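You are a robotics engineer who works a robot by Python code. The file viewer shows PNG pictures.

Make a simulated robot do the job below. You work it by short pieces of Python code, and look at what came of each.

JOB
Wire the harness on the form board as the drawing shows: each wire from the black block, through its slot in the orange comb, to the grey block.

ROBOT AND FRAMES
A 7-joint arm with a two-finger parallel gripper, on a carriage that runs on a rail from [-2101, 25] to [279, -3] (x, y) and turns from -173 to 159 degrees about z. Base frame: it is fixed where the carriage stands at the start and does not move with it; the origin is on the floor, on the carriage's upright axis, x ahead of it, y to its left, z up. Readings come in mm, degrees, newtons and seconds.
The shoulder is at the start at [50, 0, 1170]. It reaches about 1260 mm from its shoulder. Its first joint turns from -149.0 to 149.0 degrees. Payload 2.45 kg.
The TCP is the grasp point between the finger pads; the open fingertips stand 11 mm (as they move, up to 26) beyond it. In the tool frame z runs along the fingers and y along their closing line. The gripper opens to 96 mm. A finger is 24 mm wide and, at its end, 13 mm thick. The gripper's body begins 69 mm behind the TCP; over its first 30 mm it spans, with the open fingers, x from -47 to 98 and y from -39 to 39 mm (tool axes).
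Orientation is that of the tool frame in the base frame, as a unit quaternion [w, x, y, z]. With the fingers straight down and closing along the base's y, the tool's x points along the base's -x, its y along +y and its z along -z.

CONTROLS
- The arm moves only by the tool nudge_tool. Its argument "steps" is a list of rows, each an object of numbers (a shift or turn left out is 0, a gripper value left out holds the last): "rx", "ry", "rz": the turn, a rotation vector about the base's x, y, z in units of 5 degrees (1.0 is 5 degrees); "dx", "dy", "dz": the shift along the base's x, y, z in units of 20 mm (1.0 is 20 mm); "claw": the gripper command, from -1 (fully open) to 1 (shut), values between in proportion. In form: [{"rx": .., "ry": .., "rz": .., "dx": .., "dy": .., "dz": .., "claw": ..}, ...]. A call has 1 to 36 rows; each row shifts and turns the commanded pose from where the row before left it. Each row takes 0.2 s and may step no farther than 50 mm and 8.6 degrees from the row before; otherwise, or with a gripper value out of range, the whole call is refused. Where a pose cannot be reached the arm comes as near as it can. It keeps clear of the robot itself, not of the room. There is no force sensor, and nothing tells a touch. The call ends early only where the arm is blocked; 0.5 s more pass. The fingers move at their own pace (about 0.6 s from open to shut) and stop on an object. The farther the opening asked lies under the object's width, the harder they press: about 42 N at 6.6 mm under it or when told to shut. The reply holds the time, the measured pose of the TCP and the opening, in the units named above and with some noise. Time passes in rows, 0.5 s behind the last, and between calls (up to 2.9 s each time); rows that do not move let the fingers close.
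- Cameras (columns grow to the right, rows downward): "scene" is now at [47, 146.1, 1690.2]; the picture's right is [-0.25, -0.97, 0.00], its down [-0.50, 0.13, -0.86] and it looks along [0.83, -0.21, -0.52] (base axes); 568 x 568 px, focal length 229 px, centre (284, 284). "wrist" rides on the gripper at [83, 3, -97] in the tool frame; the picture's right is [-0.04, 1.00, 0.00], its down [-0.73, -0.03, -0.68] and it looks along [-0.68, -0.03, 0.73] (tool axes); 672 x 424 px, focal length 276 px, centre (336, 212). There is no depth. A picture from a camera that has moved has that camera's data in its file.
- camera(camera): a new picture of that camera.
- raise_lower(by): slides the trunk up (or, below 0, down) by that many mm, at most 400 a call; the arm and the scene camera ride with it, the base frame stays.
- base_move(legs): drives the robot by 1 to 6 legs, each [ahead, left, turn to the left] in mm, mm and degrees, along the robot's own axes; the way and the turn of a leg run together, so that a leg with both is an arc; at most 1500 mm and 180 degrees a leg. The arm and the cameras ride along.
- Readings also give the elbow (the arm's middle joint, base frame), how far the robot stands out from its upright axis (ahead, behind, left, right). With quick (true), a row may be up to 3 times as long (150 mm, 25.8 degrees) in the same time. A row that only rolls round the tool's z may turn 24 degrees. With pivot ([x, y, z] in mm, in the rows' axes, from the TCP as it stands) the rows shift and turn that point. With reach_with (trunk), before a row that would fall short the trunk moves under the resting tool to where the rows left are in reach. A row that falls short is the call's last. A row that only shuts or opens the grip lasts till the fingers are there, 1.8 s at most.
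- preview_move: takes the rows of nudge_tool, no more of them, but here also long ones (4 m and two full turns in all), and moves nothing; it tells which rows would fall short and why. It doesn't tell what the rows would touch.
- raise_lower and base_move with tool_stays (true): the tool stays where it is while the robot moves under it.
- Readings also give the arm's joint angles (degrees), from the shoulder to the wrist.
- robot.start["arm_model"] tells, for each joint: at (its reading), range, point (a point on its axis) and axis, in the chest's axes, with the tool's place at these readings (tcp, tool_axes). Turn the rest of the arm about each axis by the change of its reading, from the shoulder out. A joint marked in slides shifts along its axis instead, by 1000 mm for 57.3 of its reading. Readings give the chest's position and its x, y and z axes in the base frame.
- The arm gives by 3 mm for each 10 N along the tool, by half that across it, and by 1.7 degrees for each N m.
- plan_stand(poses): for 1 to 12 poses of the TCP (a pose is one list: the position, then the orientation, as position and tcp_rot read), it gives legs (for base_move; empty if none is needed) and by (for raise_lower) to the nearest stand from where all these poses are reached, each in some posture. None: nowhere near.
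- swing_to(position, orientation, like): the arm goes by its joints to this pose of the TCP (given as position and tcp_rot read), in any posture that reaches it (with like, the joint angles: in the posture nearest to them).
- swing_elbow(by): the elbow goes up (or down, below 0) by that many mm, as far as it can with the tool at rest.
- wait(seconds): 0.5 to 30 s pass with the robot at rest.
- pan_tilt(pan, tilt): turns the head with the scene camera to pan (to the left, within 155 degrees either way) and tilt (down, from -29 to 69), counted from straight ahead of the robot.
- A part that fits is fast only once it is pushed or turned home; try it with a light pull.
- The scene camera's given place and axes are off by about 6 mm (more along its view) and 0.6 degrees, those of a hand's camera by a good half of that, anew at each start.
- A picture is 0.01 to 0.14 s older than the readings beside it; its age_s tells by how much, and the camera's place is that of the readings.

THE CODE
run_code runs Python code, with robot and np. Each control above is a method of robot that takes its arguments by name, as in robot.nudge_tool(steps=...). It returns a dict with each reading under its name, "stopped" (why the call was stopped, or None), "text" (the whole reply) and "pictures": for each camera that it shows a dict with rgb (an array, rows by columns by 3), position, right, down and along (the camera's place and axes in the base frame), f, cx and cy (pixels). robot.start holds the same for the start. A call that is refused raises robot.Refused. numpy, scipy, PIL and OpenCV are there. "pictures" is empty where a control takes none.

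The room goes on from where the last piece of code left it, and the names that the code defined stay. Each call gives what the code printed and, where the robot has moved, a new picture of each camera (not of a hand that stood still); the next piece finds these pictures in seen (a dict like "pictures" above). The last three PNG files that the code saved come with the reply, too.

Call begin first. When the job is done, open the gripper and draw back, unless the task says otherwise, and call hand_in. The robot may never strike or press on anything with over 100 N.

Request:
begin()

```text
The code runs in /workdir/runs/start0.
time_s: 0.0
position: [655.2, -387.5, 1094.6]
tcp_rot: [0.001, 0.0, 1.0, 0.001]
grip_width: 95.7
joint angles: [32.7, 101.1, 6.1, 9.5, 0.0, -101.1, -32.7]
elbow: [569.9, -337.2, 1291.7]
trunk travel left (down, up): [-675.0, 35.0]
robot x, y, heading: [-0.9, -1.7, 0.1]
stands out: [706.0, 2312.0, 297.0, 457.0]
chest position: [-0.7, -0.3, 1169.8]
chest axes: [[1.0, 0.0, 0.0], [0.0, 1.0, 0.0], [0.0, 0.0, 1.0]]
head pan, tilt: [-14.5, 31.1]
at 0 s; pictures: scene, wrist
```

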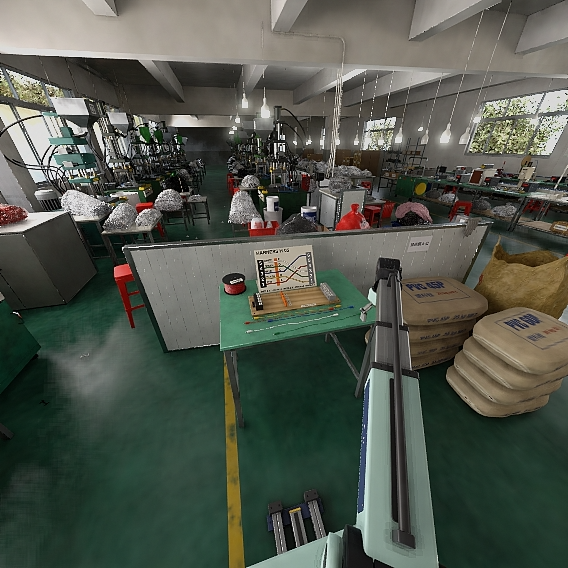

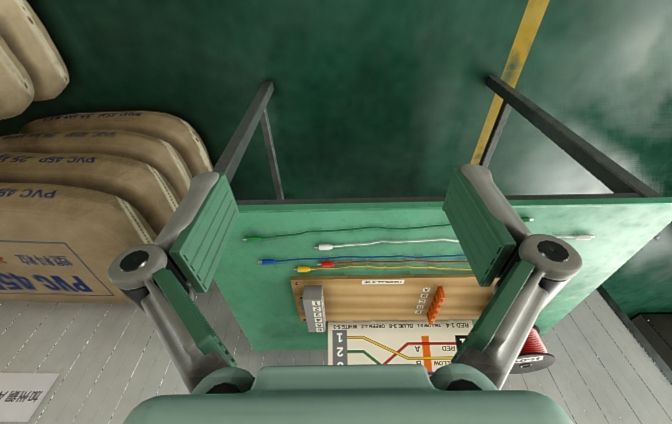

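```python
from PIL import Image
import json
for k,v in robot.start.items():
    if k!='pictures': print(k, v)
for c,p in robot.start['pictures'].items():
    print(c,{k:v for k,v in p.items() if k!='rgb'})
im=Image.fromarray(robot.start['pictures']['scene']['rgb']).crop((200,230,400,370)).resize((1200,840),Image.LANCZOS); im.save('a.png')
im=Image.fromarray(robot.start['pictures']['wrist']['rgb']).crop((220,180,600,400)).rotate(180).resize((1330,770),Image.LANCZOS); im.save('b.png')
```

```text
stopped None
text time_s: 0.0
position: [655.2, -387.5, 1094.6]
tcp_rot: [0.001, 0.0, 1.0, 0.001]
grip_width: 95.7
joint angles: [32.7, 101.1, 6.1, 9.5, 0.0, -101.1, -32.7]
elbow: [569.9, -337.2, 1291.7]
trunk travel left (down, up): [-675.0, 35.0]
robot x, y, heading: [-0.9, -1.7, 0.1]
stands out: [706.0, 2312.0, 297.0, 457.0]
chest position: [-0.7, -0.3, 1169.8]
chest axes: [[1.0, 0.0, 0.0], [0.0, 1.0, 0.0], [0.0, 0.0, 1.0]]
head pan, tilt: [-14.5, 31.1]
time_s 0.0
position [655.2, -387.5, 1094.6]
tcp_rot [0.001, 0.0, 1.0, 0.001]
grip_width 95.7
joint angles [32.7, 101.1, 6.1, 9.5, 0.0, -101.1, -32.7]
elbow [569.9, -337.2, 1291.7]
trunk travel left (down, up) [-675.0, 35.0]
robot x, y, heading [-0.9, -1.7, 0.1]
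stands out [706.0, 2312.0, 297.0, 457.0]
chest position [-0.7, -0.3, 1169.8]
chest axes [[1.0, 0.0, 0.0], [0.0, 1.0, 0.0], [0.0, 0.0, 1.0]]
head pan, tilt [-14.5, 31.1]
arm_model {'at': [32.65, 101.09, 6.08, 9.51, -0.01, -101.09, -32.65], 'range': [[-147.0, 147.0], [38.0, 138.0], [0.0, 17.0], [0.0, 17.0], [-164.0, 164.0], [-115.0, 115.0], [-172.0, 172.0]], 'point': [[50.0, 0.0, -130.0], [50.0, 0.0, 0.0], [418.6, -236.2, 85.8], [572.2, -334.6, 121.5], [572.2, -334.6, 121.5], [654.9, -387.6, 140.8], [654.9, -387.6, 75.8]], 'axis': [[0.0, 0.0, -1.0], [-0.5395, -0.842, 0.0], [0.8263, -0.5294, 0.1923], [0.8263, -0.5294, 0.1923], [0.8263, -0.5294, 0.1923], [-0.5395, -0.842, 0.0001], [-0.0001, -0.0001, -1.0]], 'slides': [False, False, True, True, False, False, False], 'tcp': [654.8, -387.6, -75.8], 'tool_axes': [[-1.0, 0.0, 0.0001], [0.0, 1.0, -0.0001], [-0.0001, -0.0001, -1.0]]}
scene {'position': array([  47. ,  146.1, 1690.2]), 'right': array([-0.2508, -0.968 ,  0.    ]), 'down': array([-0.5007,  0.1298, -0.8558]), 'along': array([ 0.8285, -0.2147, -0.5173]), 'f': 228.9, 'cx': 284.0, 'cy': 284.0, 'age_s': 0.019}
wrist {'position': array([ 571.1, -385.2, 1190.7]), 'right': array([ 0.0398,  0.9992, -0.0017]), 'down': array([ 0.7331, -0.028 ,  0.6795]), 'along': array([ 0.679 , -0.0282, -0.7336]), 'f': 275.6, 'cx': 336.0, 'cy': 212.0, 'age_s': 0.023}
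at 0 s; pictures: a.png, b.png
```

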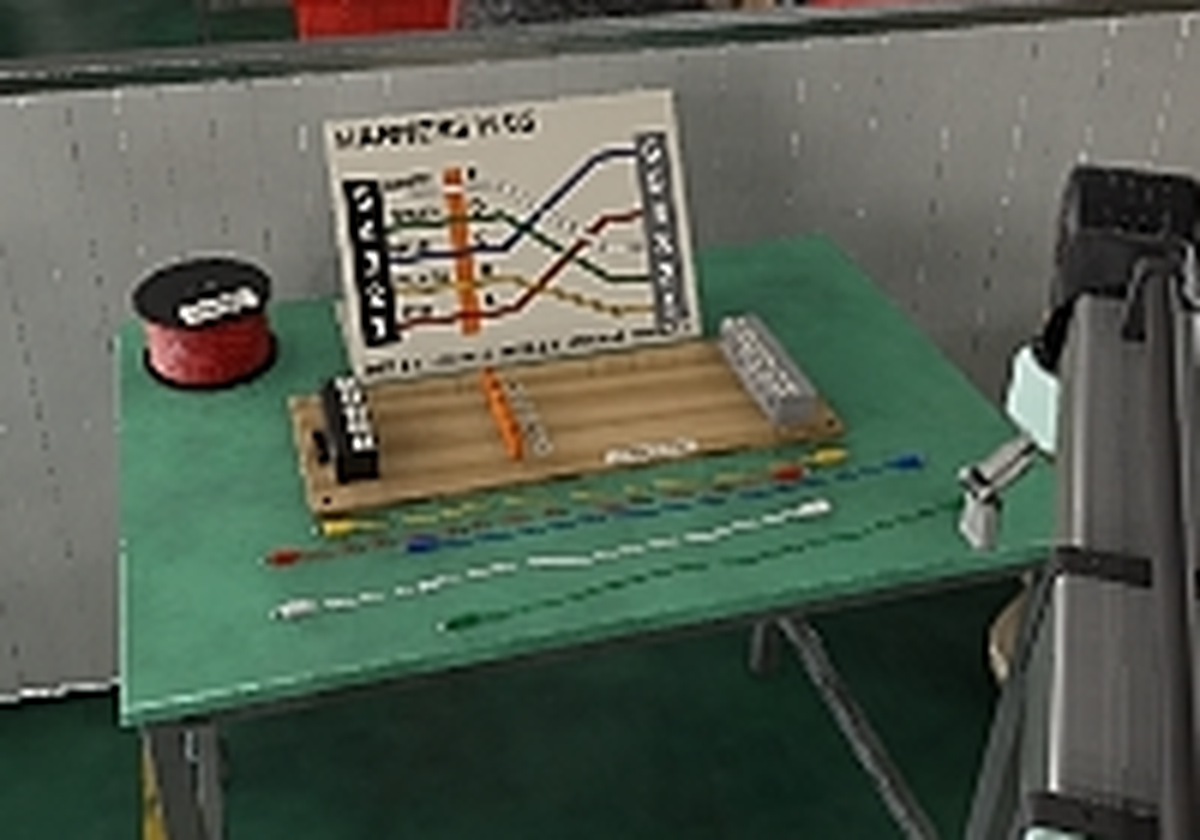

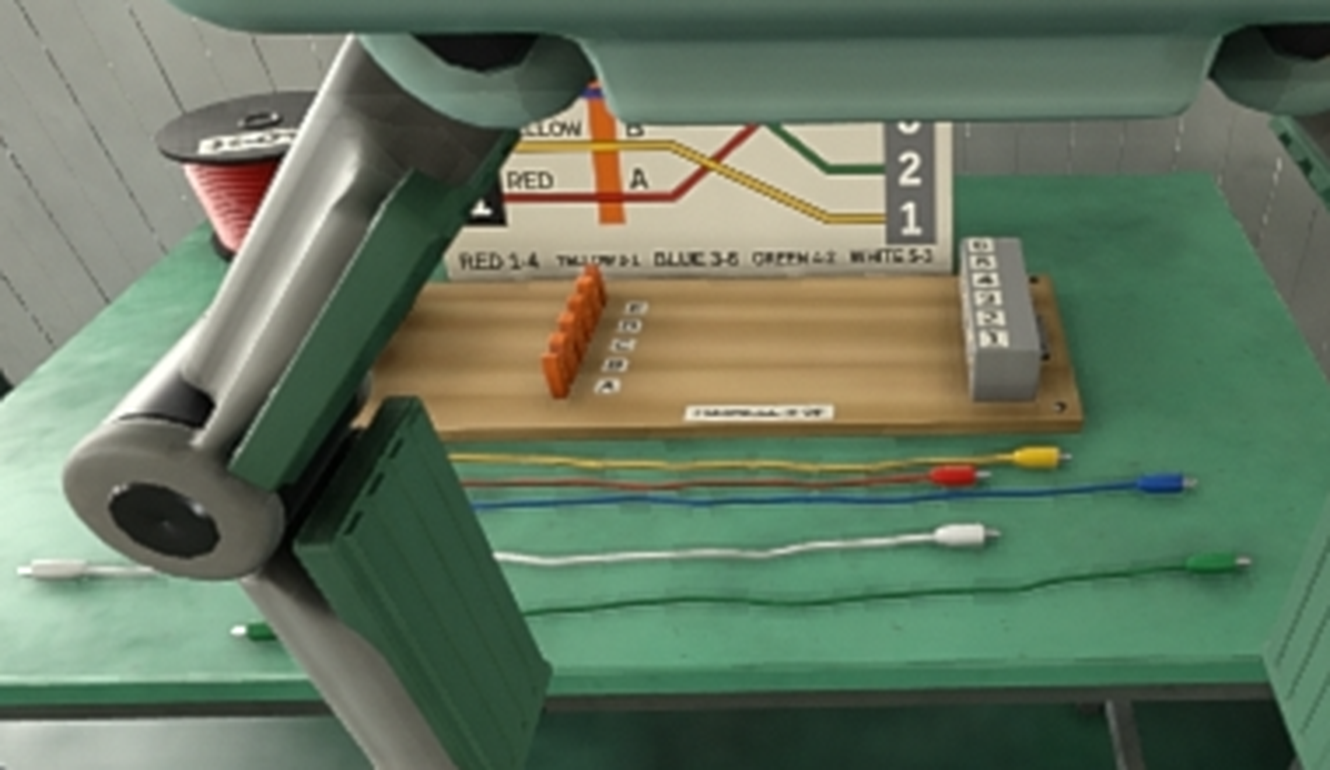

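```python
from scipy.spatial.transform import Rotation as Rot
import cv2
np.set_printoptions(precision=1,suppress=True,linewidth=160)
def ray(p,u,v):
    d=np.array(p['along'])+np.array(p['right'])*(u-p['cx'])/p['f']+np.array(p['down'])*(v-p['cy'])/p['f']
    return np.array(p['position'],float),d/np.linalg.norm(d)
def tri(obs):
    A=np.zeros((3,3));b=np.zeros(3);rs=[]
    for p,u,v in obs:
        o,d=ray(p,u,v);M=np.eye(3)-np.outer(d,d);A+=M;b+=M@o;rs.append((o,M))
    X=np.linalg.solve(A,b)
    return X,[round(float(np.linalg.norm(M@(X-o))),1) for o,M in rs]
def onz(p,u,v,z):
    o,d=ray(p,u,v);return o+d*(z-o[2])/d[2]
def proj(p,X):
    d=np.array(X,float)-p['position']
    z=d@p['along']
    return np.array([p['cx']+p['f']*(d@p['right'])/z,p['cy']+p['f']*(d@p['down'])/z])
S=robot.start['pictures']['scene'];W=robot.start['pictures']['wrist']
def s_(x,y): return (S,200+x/6,230+y/6)
def w_(x,y): return (W,600-x/3.5,400-y/3.5)
print('yellow R',tri([s_(828,456),w_(1037,457)]))
print('red R',tri([s_(788,472),w_(953,476)]))
print('blue R',tri([s_(905,462),w_(1160,484)]))
print('white R',tri([s_(812,508),w_(960,535)]))
print('white L',tri([s_(297,608),w_(58,570)]))
print('board FR',tri([s_(845,432),w_(1080,420)]))
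print('comb near',tri([s_(515,458),w_(558,397)]))
print('drawing BR',tri([s_(702,338),w_(953,275)]))
for n,q in dict(tFL=(122,720),tBL=(120,320),tBR=(822,235),bFL=(310,512),bBL=(290,398),spool=(210,360),dBL=(360,385)).items():
    print(n,onz(*s_(*q),750))
```

```text
yellow R (array([1098.3, -481.6,  814.9]), [1.1, 1.1])
red R (array([1075.4, -424.8,  819.6]), [2.5, 2.5])
blue R (array([1073.6, -559.4,  809.7]), [1.5, 1.5])
white R (array([1018.6, -425.3,  817.3]), [1.6, 1.6])
white L (array([1003.3,   93.5,  819.1]), [0.5, 0.5])
board FR (array([1123. , -512.4,  824.9]), [0.0, 0.0])
comb near (array([1167.3, -156.1,  823.8]), [0.7, 0.7])
drawing BR (array([1357.9, -441.6,  814.2]), [0.1, 0.1])
tFL [974.7 259.3 750. ]
tBL [1690.8  247.6  750. ]
tBR [1681.5 -764.4  750. ]
bFL [1225.7   56.9  750. ]
bBL [1449.8   51.2  750. ]
spool [1560.9  139.   750. ]
dBL [1456.6  -35.8  750. ]
at 0 s; pictures: none, as the robot has not moved
```

```python
r=robot.base_move(legs=[[275,0,0]]);print(r['text'])
r=robot.pan_tilt(pan=-20,tilt=45);print(r['text'])
```

```text
time_s: 2.1
position: [928.1, -391.7, 1093.6]
tcp_rot: [0.001, 0.0, 1.0, 0.001]
grip_width: 95.7
joint angles: [32.7, 101.1, 6.1, 9.5, 0.0, -101.1, -32.7]
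elbow: [845.9, -337.8, 1293.1]
trunk travel left (down, up): [-675.0, 35.0]
robot x, y, heading: [273.7, -2.0, -0.0]
stands out: [706.0, 2585.0, 297.0, 457.0]
chest position: [272.5, -4.0, 1169.9]
chest axes: [[1.0, 0.0001, -0.0002], [-0.0001, 1.0, -0.0001], [0.0002, 0.0001, 1.0]]
head pan, tilt: [-14.5, 31.1]
time_s: 3.3
position: [928.6, -391.7, 1093.7]
tcp_rot: [0.001, 0.0, 1.0, 0.001]
grip_width: 95.7
joint angles: [32.7, 101.1, 6.1, 9.5, 0.0, -101.1, -32.7]
elbow: [845.9, -337.8, 1293.1]
trunk travel left (down, up): [-675.0, 35.0]
robot x, y, heading: [273.2, 0.5, 0.3]
stands out: [706.0, 2585.0, 295.0, 457.0]
chest position: [273.0, -4.1, 1169.9]
chest axes: [[1.0, 0.0001, 0.0], [-0.0001, 1.0, 0.0], [0.0, 0.0, 1.0]]
head pan, tilt: [-20.1, 45.0]
at 3 s; pictures: scene, wrist
```

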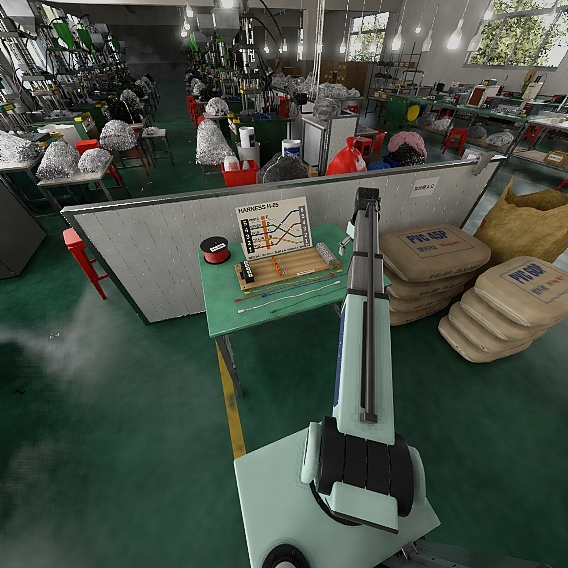

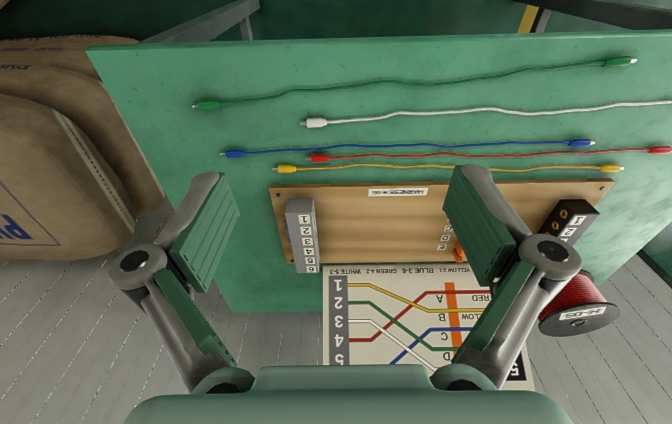

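```python
def q2R(q): return Rot.from_quat([q[1],q[2],q[3],q[0]])
def R2q(R):
    x,y,z,w=R.as_quat();return [float(w),float(x),float(y),float(z)]
ST={'r':r,'claw':-1.0}
PICS={}
def cur():
    r=ST['r'];return np.array(r['position'],float),q2R(r['tcp_rot'])
R0=Rot.from_matrix(np.array([[-1,0,0],[0,1,0],[0,0,-1.]]))
def ori(yaw=0,tx=0,ty=0):
    # yaw about base z, then turns about base x and y
    return Rot.from_euler('y',ty,degrees=True)*Rot.from_euler('x',tx,degrees=True)*Rot.from_euler('z',yaw,degrees=True)*R0
def mkrows(p0,Ra,p1,Rb,step=35,rstep=7.5,claw=None):
    d=np.array(p1,float)-p0; rv=(Rb*Ra.inv()).as_rotvec(degrees=True)
    n=int(max(1,np.ceil(np.linalg.norm(d)/step),np.ceil(np.linalg.norm(rv)/rstep)))
    row=dict(dx=d[0]/n/20,dy=d[1]/n/20,dz=d[2]/n/20,rx=rv[0]/n/5,ry=rv[1]/n/5,rz=rv[2]/n/5)
    row={k:float(v) for k,v in row.items()}
    if claw is not None: row['claw']=float(claw)
    return [dict(row) for i in range(n)]
def send(rows):
    for i in range(0,len(rows),36):
        r=robot.nudge_tool(steps=rows[i:i+36]);ST['r']=r
        if r['stopped']: print('STOPPED',r['stopped']);break
    return r
def status(tag=''):
    r=ST['r'];p,R=cur()
    print(tag,'t',r['time_s'],'pos',p,'tz',np.round(R.as_matrix()[:,2],3).tolist(),'ty',np.round(R.as_matrix()[:,1],3).tolist(),'w',r['grip_width'],'J',r['joint angles'])
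def go(p=None,R=None,step=35,rstep=7.5,claw=None,v=True):
    p0,Ra=cur()
    if p is None:p=p0
    if R is None:R=Ra
    r=send(mkrows(p0,Ra,p,R,step,rstep,claw))
    if v: status()
    return r
def prev(p,R):
    p0,Ra=cur()
    rows=mkrows(p0,Ra,p,R,50,8.5)
    if len(rows)>36: rows=mkrows(p0,Ra,p,R,100,15)
    r=robot.preview_move(steps=rows);return r['text']
def snap(name,cam='wrist'):
    r=robot.camera(camera=cam);p=r['pictures'][cam];p['tcp']=cur();PICS[name]=p;return p
def show(p,fn,box=None,s=2,rot=0,marks=()):
    im=Image.fromarray(p['rgb'])
    if box is None: box=(0,0,im.width,im.height)
    im=im.crop(box);im=im.resize((int(im.width*s),int(im.height*s)),Image.BICUBIC)
    a=np.array(im)
    for X in marks:
        u,v=proj(p,X) if len(X)==3 else X
        cv2.drawMarker(a,(int(round((u-box[0])*s)),int(round((v-box[1])*s))),(255,0,255),cv2.MARKER_CROSS,10,1)
    im=Image.fromarray(a)
    if rot: im=im.rotate(rot,expand=True)
    im.save(fn)
PICS['w0']=seen['wrist'];PICS['s0']=seen['scene']
print(prev([1050,-230,1150],ori(0,0,0)))
go([1050,-230,1150],ori(0,0,0))
p=snap('w1');show(p,'a.png',s=2,rot=180)
print(robot.camera(camera='wrist').keys())
```

```text
every row is in reach
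 t 5.0 pos [1046.3 -229.1 1150.5] tz [0.0, 0.0, -1.0] ty [0.0, 1.0, 0.0] w 95.7 J [17.2, 104.5, 7.6, 10.9, -0.1, -104.6, -17.3]
dict_keys(['stopped', 'text', 'taken', 'pictures'])
at 5 s; pictures: scene, wrist, a.png
```

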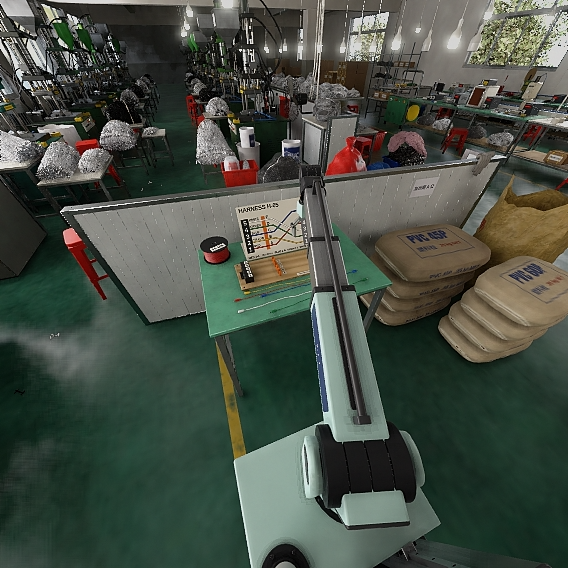

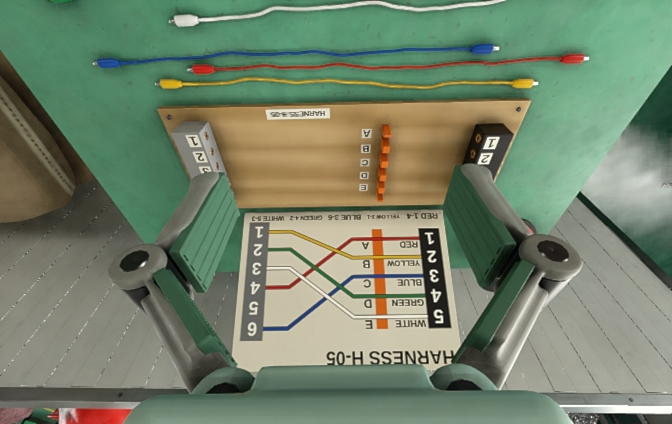

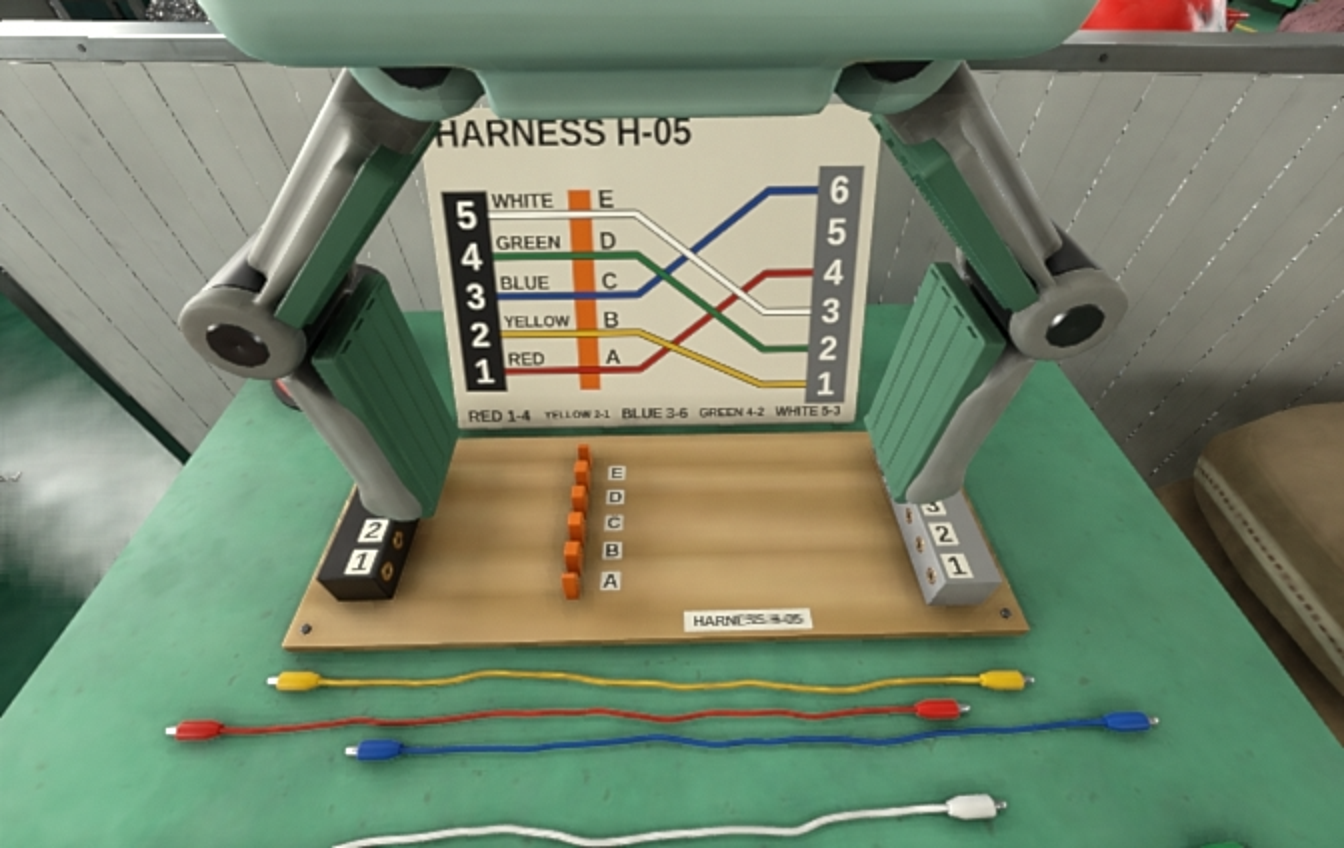

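```python
print(prev([1200,-130,980],ori(90)))
go([1100,-180,1080],ori(90))
go([1200,-150,980],ori(90))
p=snap('w2');show(p,'a.png',s=2,rot=180)
r=robot.wait(seconds=1);ST['r']=r;status()
go([1200,-60,930],ori(90))
p=snap('w3');show(p,'b.png',s=2,rot=180)
```

```text
every row is in reach
 t 7.9 pos [1101.9 -180.4 1080.9] tz [-0.003, -0.006, -1.0] ty [-1.0, 0.003, 0.003] w 95.7 J [12.7, 99.0, 8.5, 11.5, -0.3, -99.0, -102.6]
 t 9.5 pos [1200.4 -150.9  977.3] tz [0.001, 0.004, -1.0] ty [-1.0, -0.006, -0.001] w 95.7 J [9.6, 91.6, 10.8, 13.8, 0.2, -91.5, -99.8]
 t 10.5 pos [1200.3 -150.9  977.3] tz [0.001, 0.004, -1.0] ty [-1.0, -0.006, -0.001] w 95.7 J [9.6, 91.6, 10.8, 13.8, 0.2, -91.5, -99.9]
 t 11.7 pos [1200.3  -59.7  931.5] tz [0.0, 0.003, -1.0] ty [-1.0, 0.003, 0.0] w 95.7 J [3.7, 88.6, 10.6, 13.4, 0.1, -88.5, -93.5]
at 12 s; pictures: scene, wrist, a.png, b.png
```

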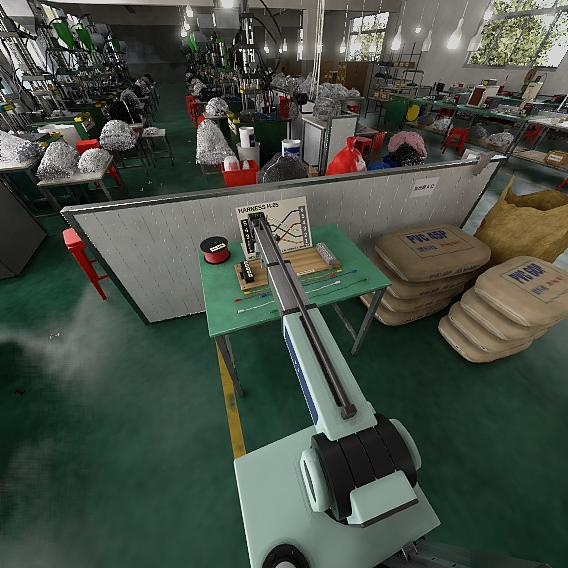

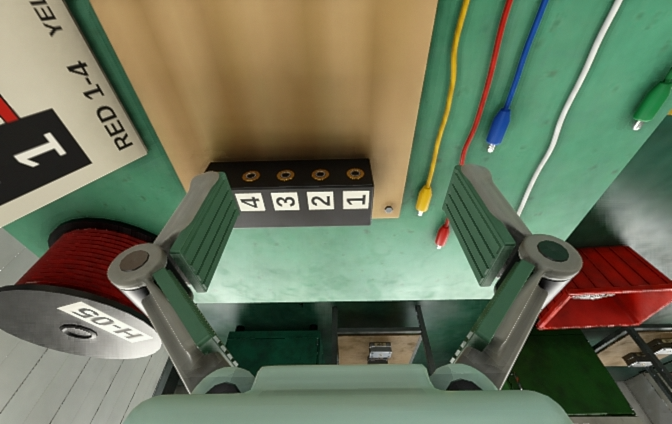

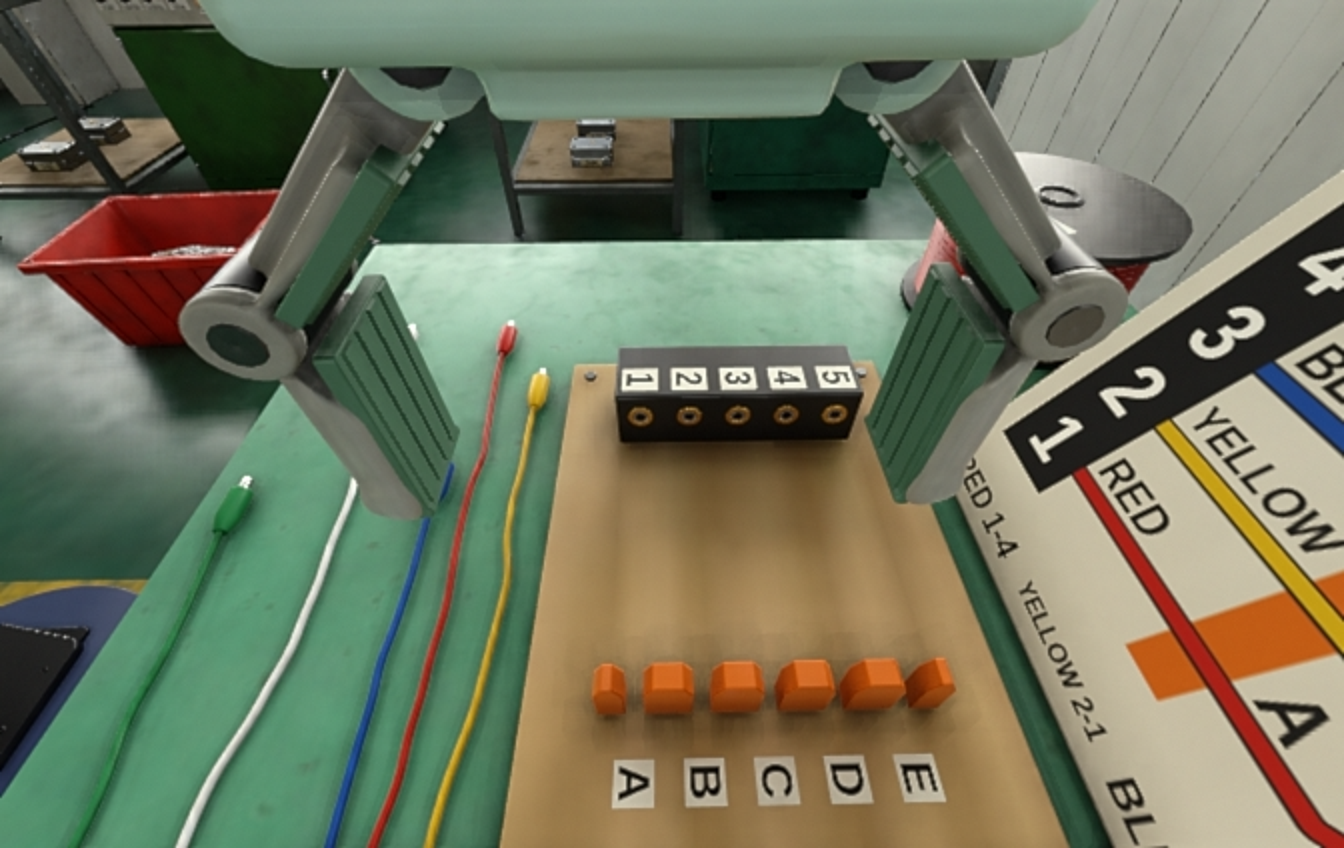

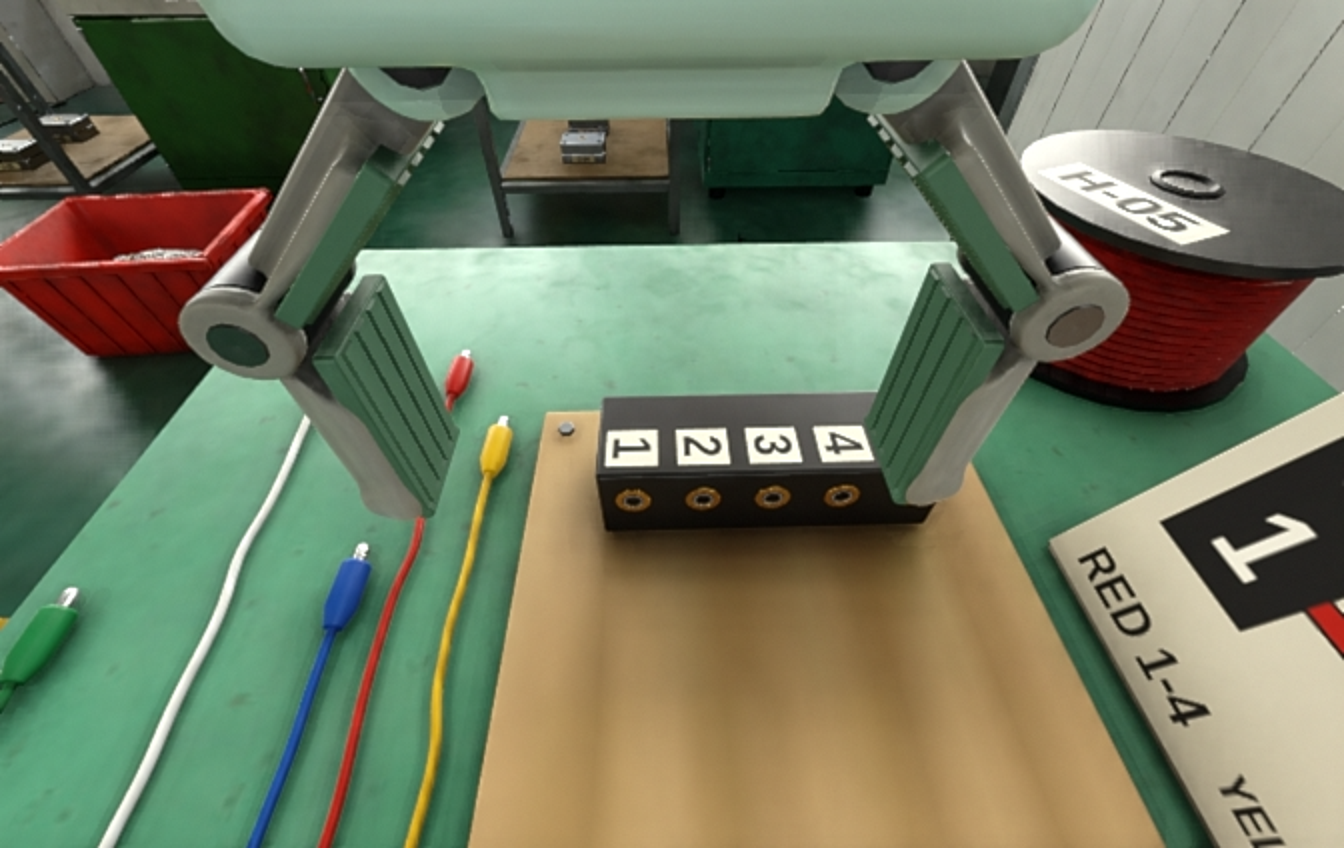

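```python
CMD={'p':np.array([1201.5,-59.6,931.3]),'R':cur()[1]}
def go(p=None,R=None,step=35,rstep=7.5,claw=None,v=True):
    if p is None:p=CMD['p']
    if R is None:R=CMD['R']
    r=send(mkrows(CMD['p'],CMD['R'],p,R,step,rstep,claw))
    CMD['p']=np.array(p,float);CMD['R']=R
    pm,Rm=cur()
    if v: print('t',r['time_s'],'pos',pm,'err',pm-CMD['p'],'rerr',np.round((Rm*R.inv()).as_rotvec(degrees=True),2).tolist(),'w',r['grip_width'],'J',r['joint angles'])
    return r
go([1230,-110,920],ori(90));p=snap('w4');show(p,'a.png',s=2,rot=180)
go([1220,-260,930],ori(90));p=snap('w5');show(p,'b.png',s=2,rot=180)
go([1180,-260,1000],ori(45));p=snap('w6')
go([1180,-260,1000],ori(0));p=snap('w7')
go([1180,-260,1000],ori(-45));p=snap('w8')
go([1200,-290,980],ori(-90));p=snap('w9');show(p,'c.png',s=2,rot=180)
```

```text
t 12.8 pos [1230.4 -109.9  919.9] err [ 0.4  0.1 -0.1] rerr [-0.41, -0.41, 0.0] w 95.7 J [6.6, 87.9, 11.5, 14.4, -0.2, -87.6, -96.4]
t 14.2 pos [1221.  -257.6  929.7] err [ 1.   2.4 -0.3] rerr [0.08, -0.24, 0.0] w 95.7 J [15.9, 88.5, 12.2, 14.9, 0.0, -88.3, -105.7]
t 15.8 pos [1179.8 -258.5 1000.3] err [-0.2  1.5  0.3] rerr [-0.17, -0.19, 0.03] w 95.7 J [16.6, 93.0, 11.1, 13.7, -0.2, -92.9, -61.6]
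t 17.7 pos [1177.5 -260.3 1000.2] err [-2.5 -0.3  0.2] rerr [-0.23, 0.0, 0.0] w 95.7 J [16.6, 93.0, 11.2, 13.7, -0.2, -93.1, -16.6]
t 19.9 pos [1179.4 -259.2 1000.2] err [-0.6  0.8  0.2] rerr [-0.06, 0.15, 0.08] w 95.7 J [16.6, 93.0, 11.3, 13.7, -0.2, -93.3, 28.3]
t 21.5 pos [1199.  -290.8  981.7] err [-1.  -0.8  1.7] rerr [0.24, 0.41, -0.16] w 95.7 J [18.2, 91.7, 12.1, 14.4, 0.1, -92.2, 72.0]
at 22 s; pictures: scene, wrist, a.png, b.png, c.png
```

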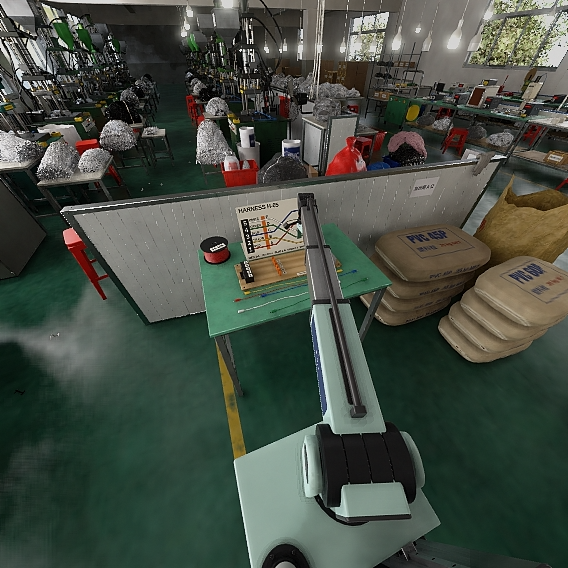

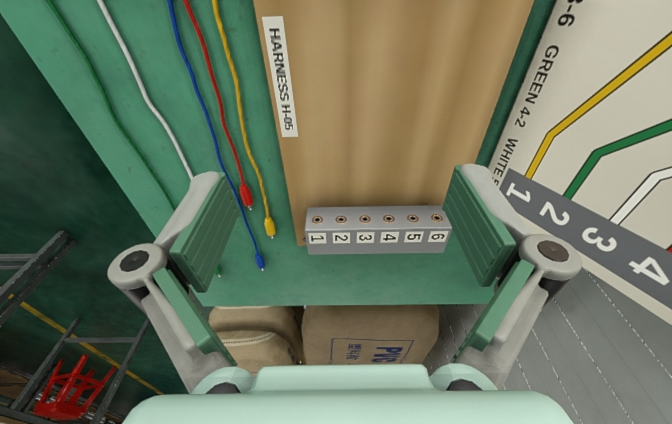

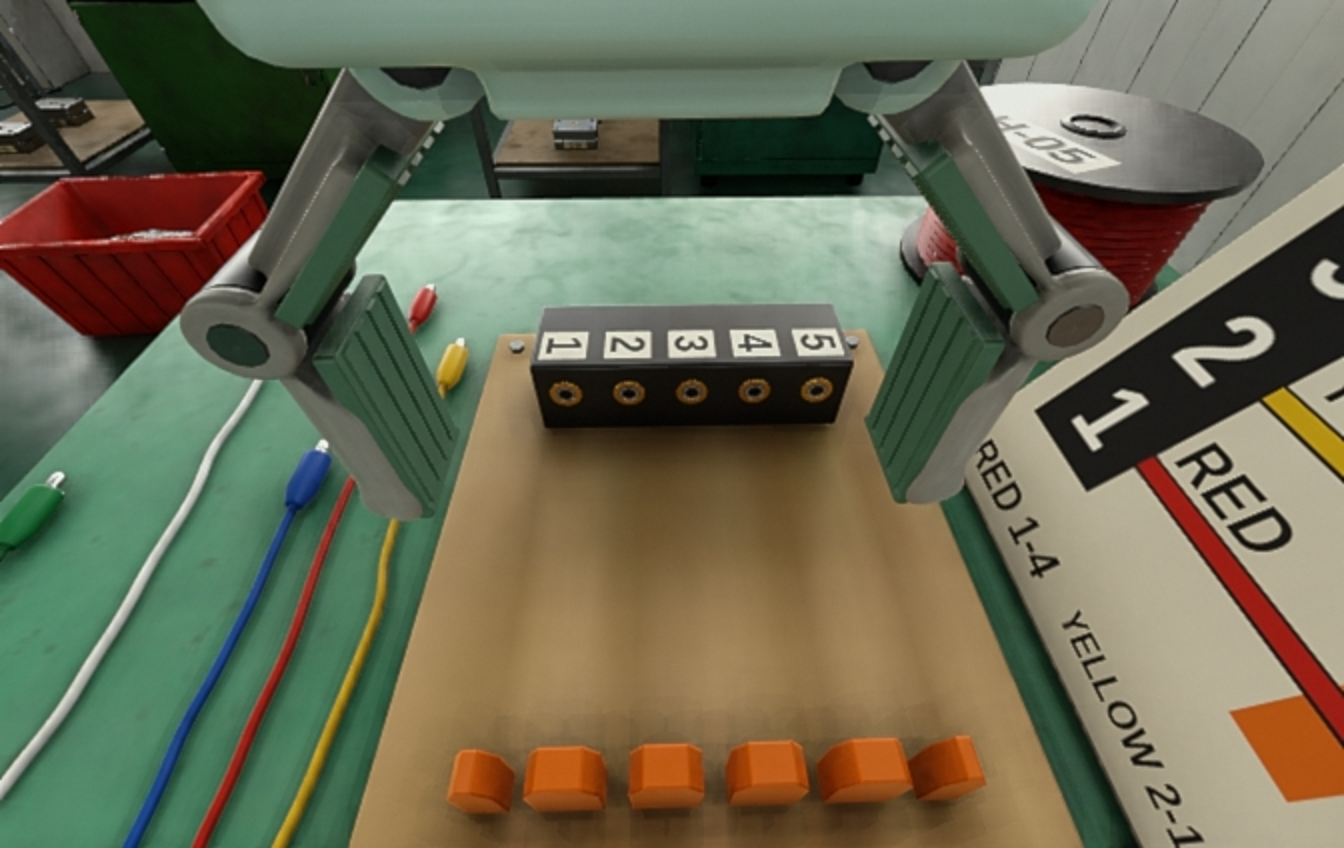

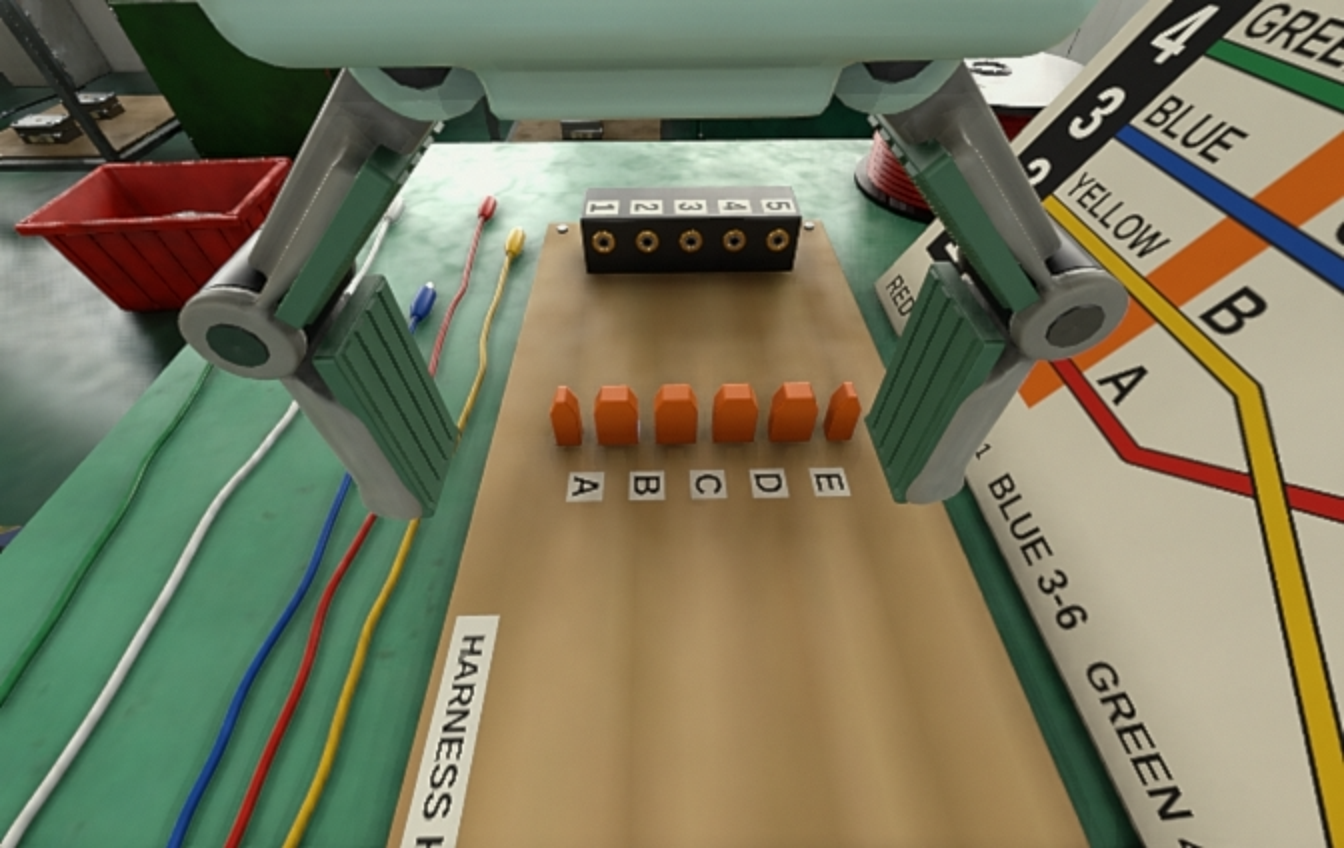

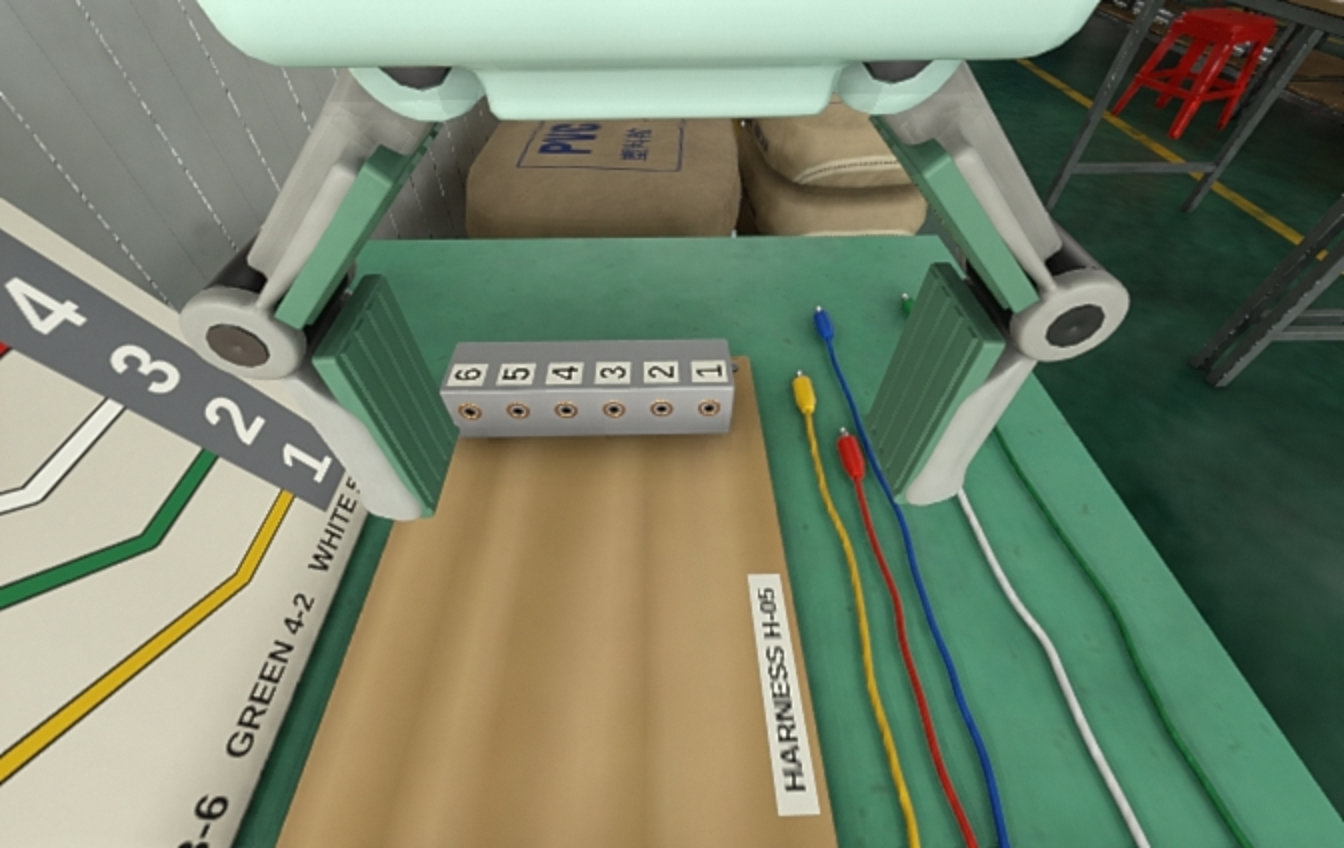

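```python
go([1235,-330,920],ori(-90));p=snap('w10');show(p,'a.png',s=2,rot=180)
go([1215,-385,920],ori(-90));p=snap('w11');show(p,'b.png',s=2,rot=180)
go([1150,-300,940],ori(-90));p=snap('w12')
go([1180,-150,990],ori(-90));p=snap('w13')
go([1220,-60,950],ori(-90));p=snap('w14');show(p,'c.png',s=2,rot=180)
for k,p in PICS.items():
    if 'tcp' in p:
        t,R=p['tcp'];M=R.as_matrix()
        print(k,M.T@(p['position']-t),np.round(M.T@p['right'],4).tolist(),np.round(M.T@p['along'],4).tolist(),p['age_s'])
```

```text
t 22.8 pos [1234.6 -329.7  921.3] err [-0.4  0.3  1.3] rerr [0.16, 0.49, -0.08] w 95.7 J [19.7, 88.1, 13.4, 15.7, 0.1, -88.5, 70.4]
t 24.0 pos [1212.6 -383.3  920.2] err [-2.4  1.7  0.2] rerr [0.24, 0.24, -0.08] w 95.7 J [23.1, 88.0, 13.5, 15.7, 0.1, -88.4, 67.0]
t 25.3 pos [1146.8 -299.5  941.5] err [-3.2  0.5  1.5] rerr [0.08, 0.24, -0.08] w 95.7 J [19.8, 89.2, 10.9, 13.1, 0.0, -89.5, 70.3]
t 26.7 pos [1180.9 -148.6  989.6] err [ 0.9  1.4 -0.4] rerr [-0.08, 0.41, -0.16] w 95.7 J [9.7, 92.4, 10.7, 12.8, 0.0, -92.8, 80.4]
t 28.2 pos [1219.2  -60.5  949.5] err [-0.8 -0.5 -0.5] rerr [0.24, 0.57, -0.16] w 95.7 J [3.7, 89.8, 11.6, 13.6, 0.2, -90.2, 86.4]
w1 [ 81.7   3.  -97.4] [-0.0392, 0.9992, 0.0025] [-0.6778, -0.0284, 0.7347] 0.039
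w2 [ 84.7   2.  -98.7] [-0.0416, 0.9992, 0.001] [-0.677, -0.029, 0.7354] 0.044
w3 [ 83.9   3.2 -98.6] [-0.0402, 0.9991, -0.0003] [-0.6776, -0.027, 0.7349] 0.013
w4 [ 83.    4.2 -98.6] [-0.0427, 0.9991, -0.0022] [-0.6799, -0.0275, 0.7328] 0.031
w5 [ 85.    3.8 -97.4] [-0.0424, 0.9991, 0.0001] [-0.6768, -0.0288, 0.7357] 0.032
w6 [ 84.5   1.8 -96.9] [-0.0407, 0.9991, -0.0029] [-0.6767, -0.0254, 0.7358] 0.017
w7 [ 81.1   2.6 -98.3] [-0.0403, 0.9992, 0.0003] [-0.6768, -0.0275, 0.7357] 0.019
w8 [ 82.7   3.2 -98. ] [-0.0403, 0.9992, 0.0033] [-0.6777, -0.0298, 0.7347] 0.038
w9 [ 82.7   3.3 -97.1] [-0.0412, 0.9991, -0.0007] [-0.6788, -0.0274, 0.7337] 0.024
w10 [ 81.4   2.4 -96.9] [-0.0386, 0.9992, -0.0014] [-0.6773, -0.0252, 0.7352] 0.042
w11 [ 82.7   4.3 -95.6] [-0.0401, 0.9992, 0.0008] [-0.6771, -0.0278, 0.7355] 0.043
w12 [ 81.8   5.5 -96.6] [-0.0399, 0.9992, 0.0012] [-0.6779, -0.0279, 0.7346] 0.044
w13 [ 80.4   1.9 -98.5] [-0.0385, 0.9992, -0.001] [-0.6764, -0.0253, 0.7361] 0.013
w14 [ 82.    3.3 -98.9] [-0.0395, 0.9992, -0.0036] [-0.6806, -0.0242, 0.7323] 0.014
at 28 s; pictures: scene, wrist, a.png, b.png, c.png
```

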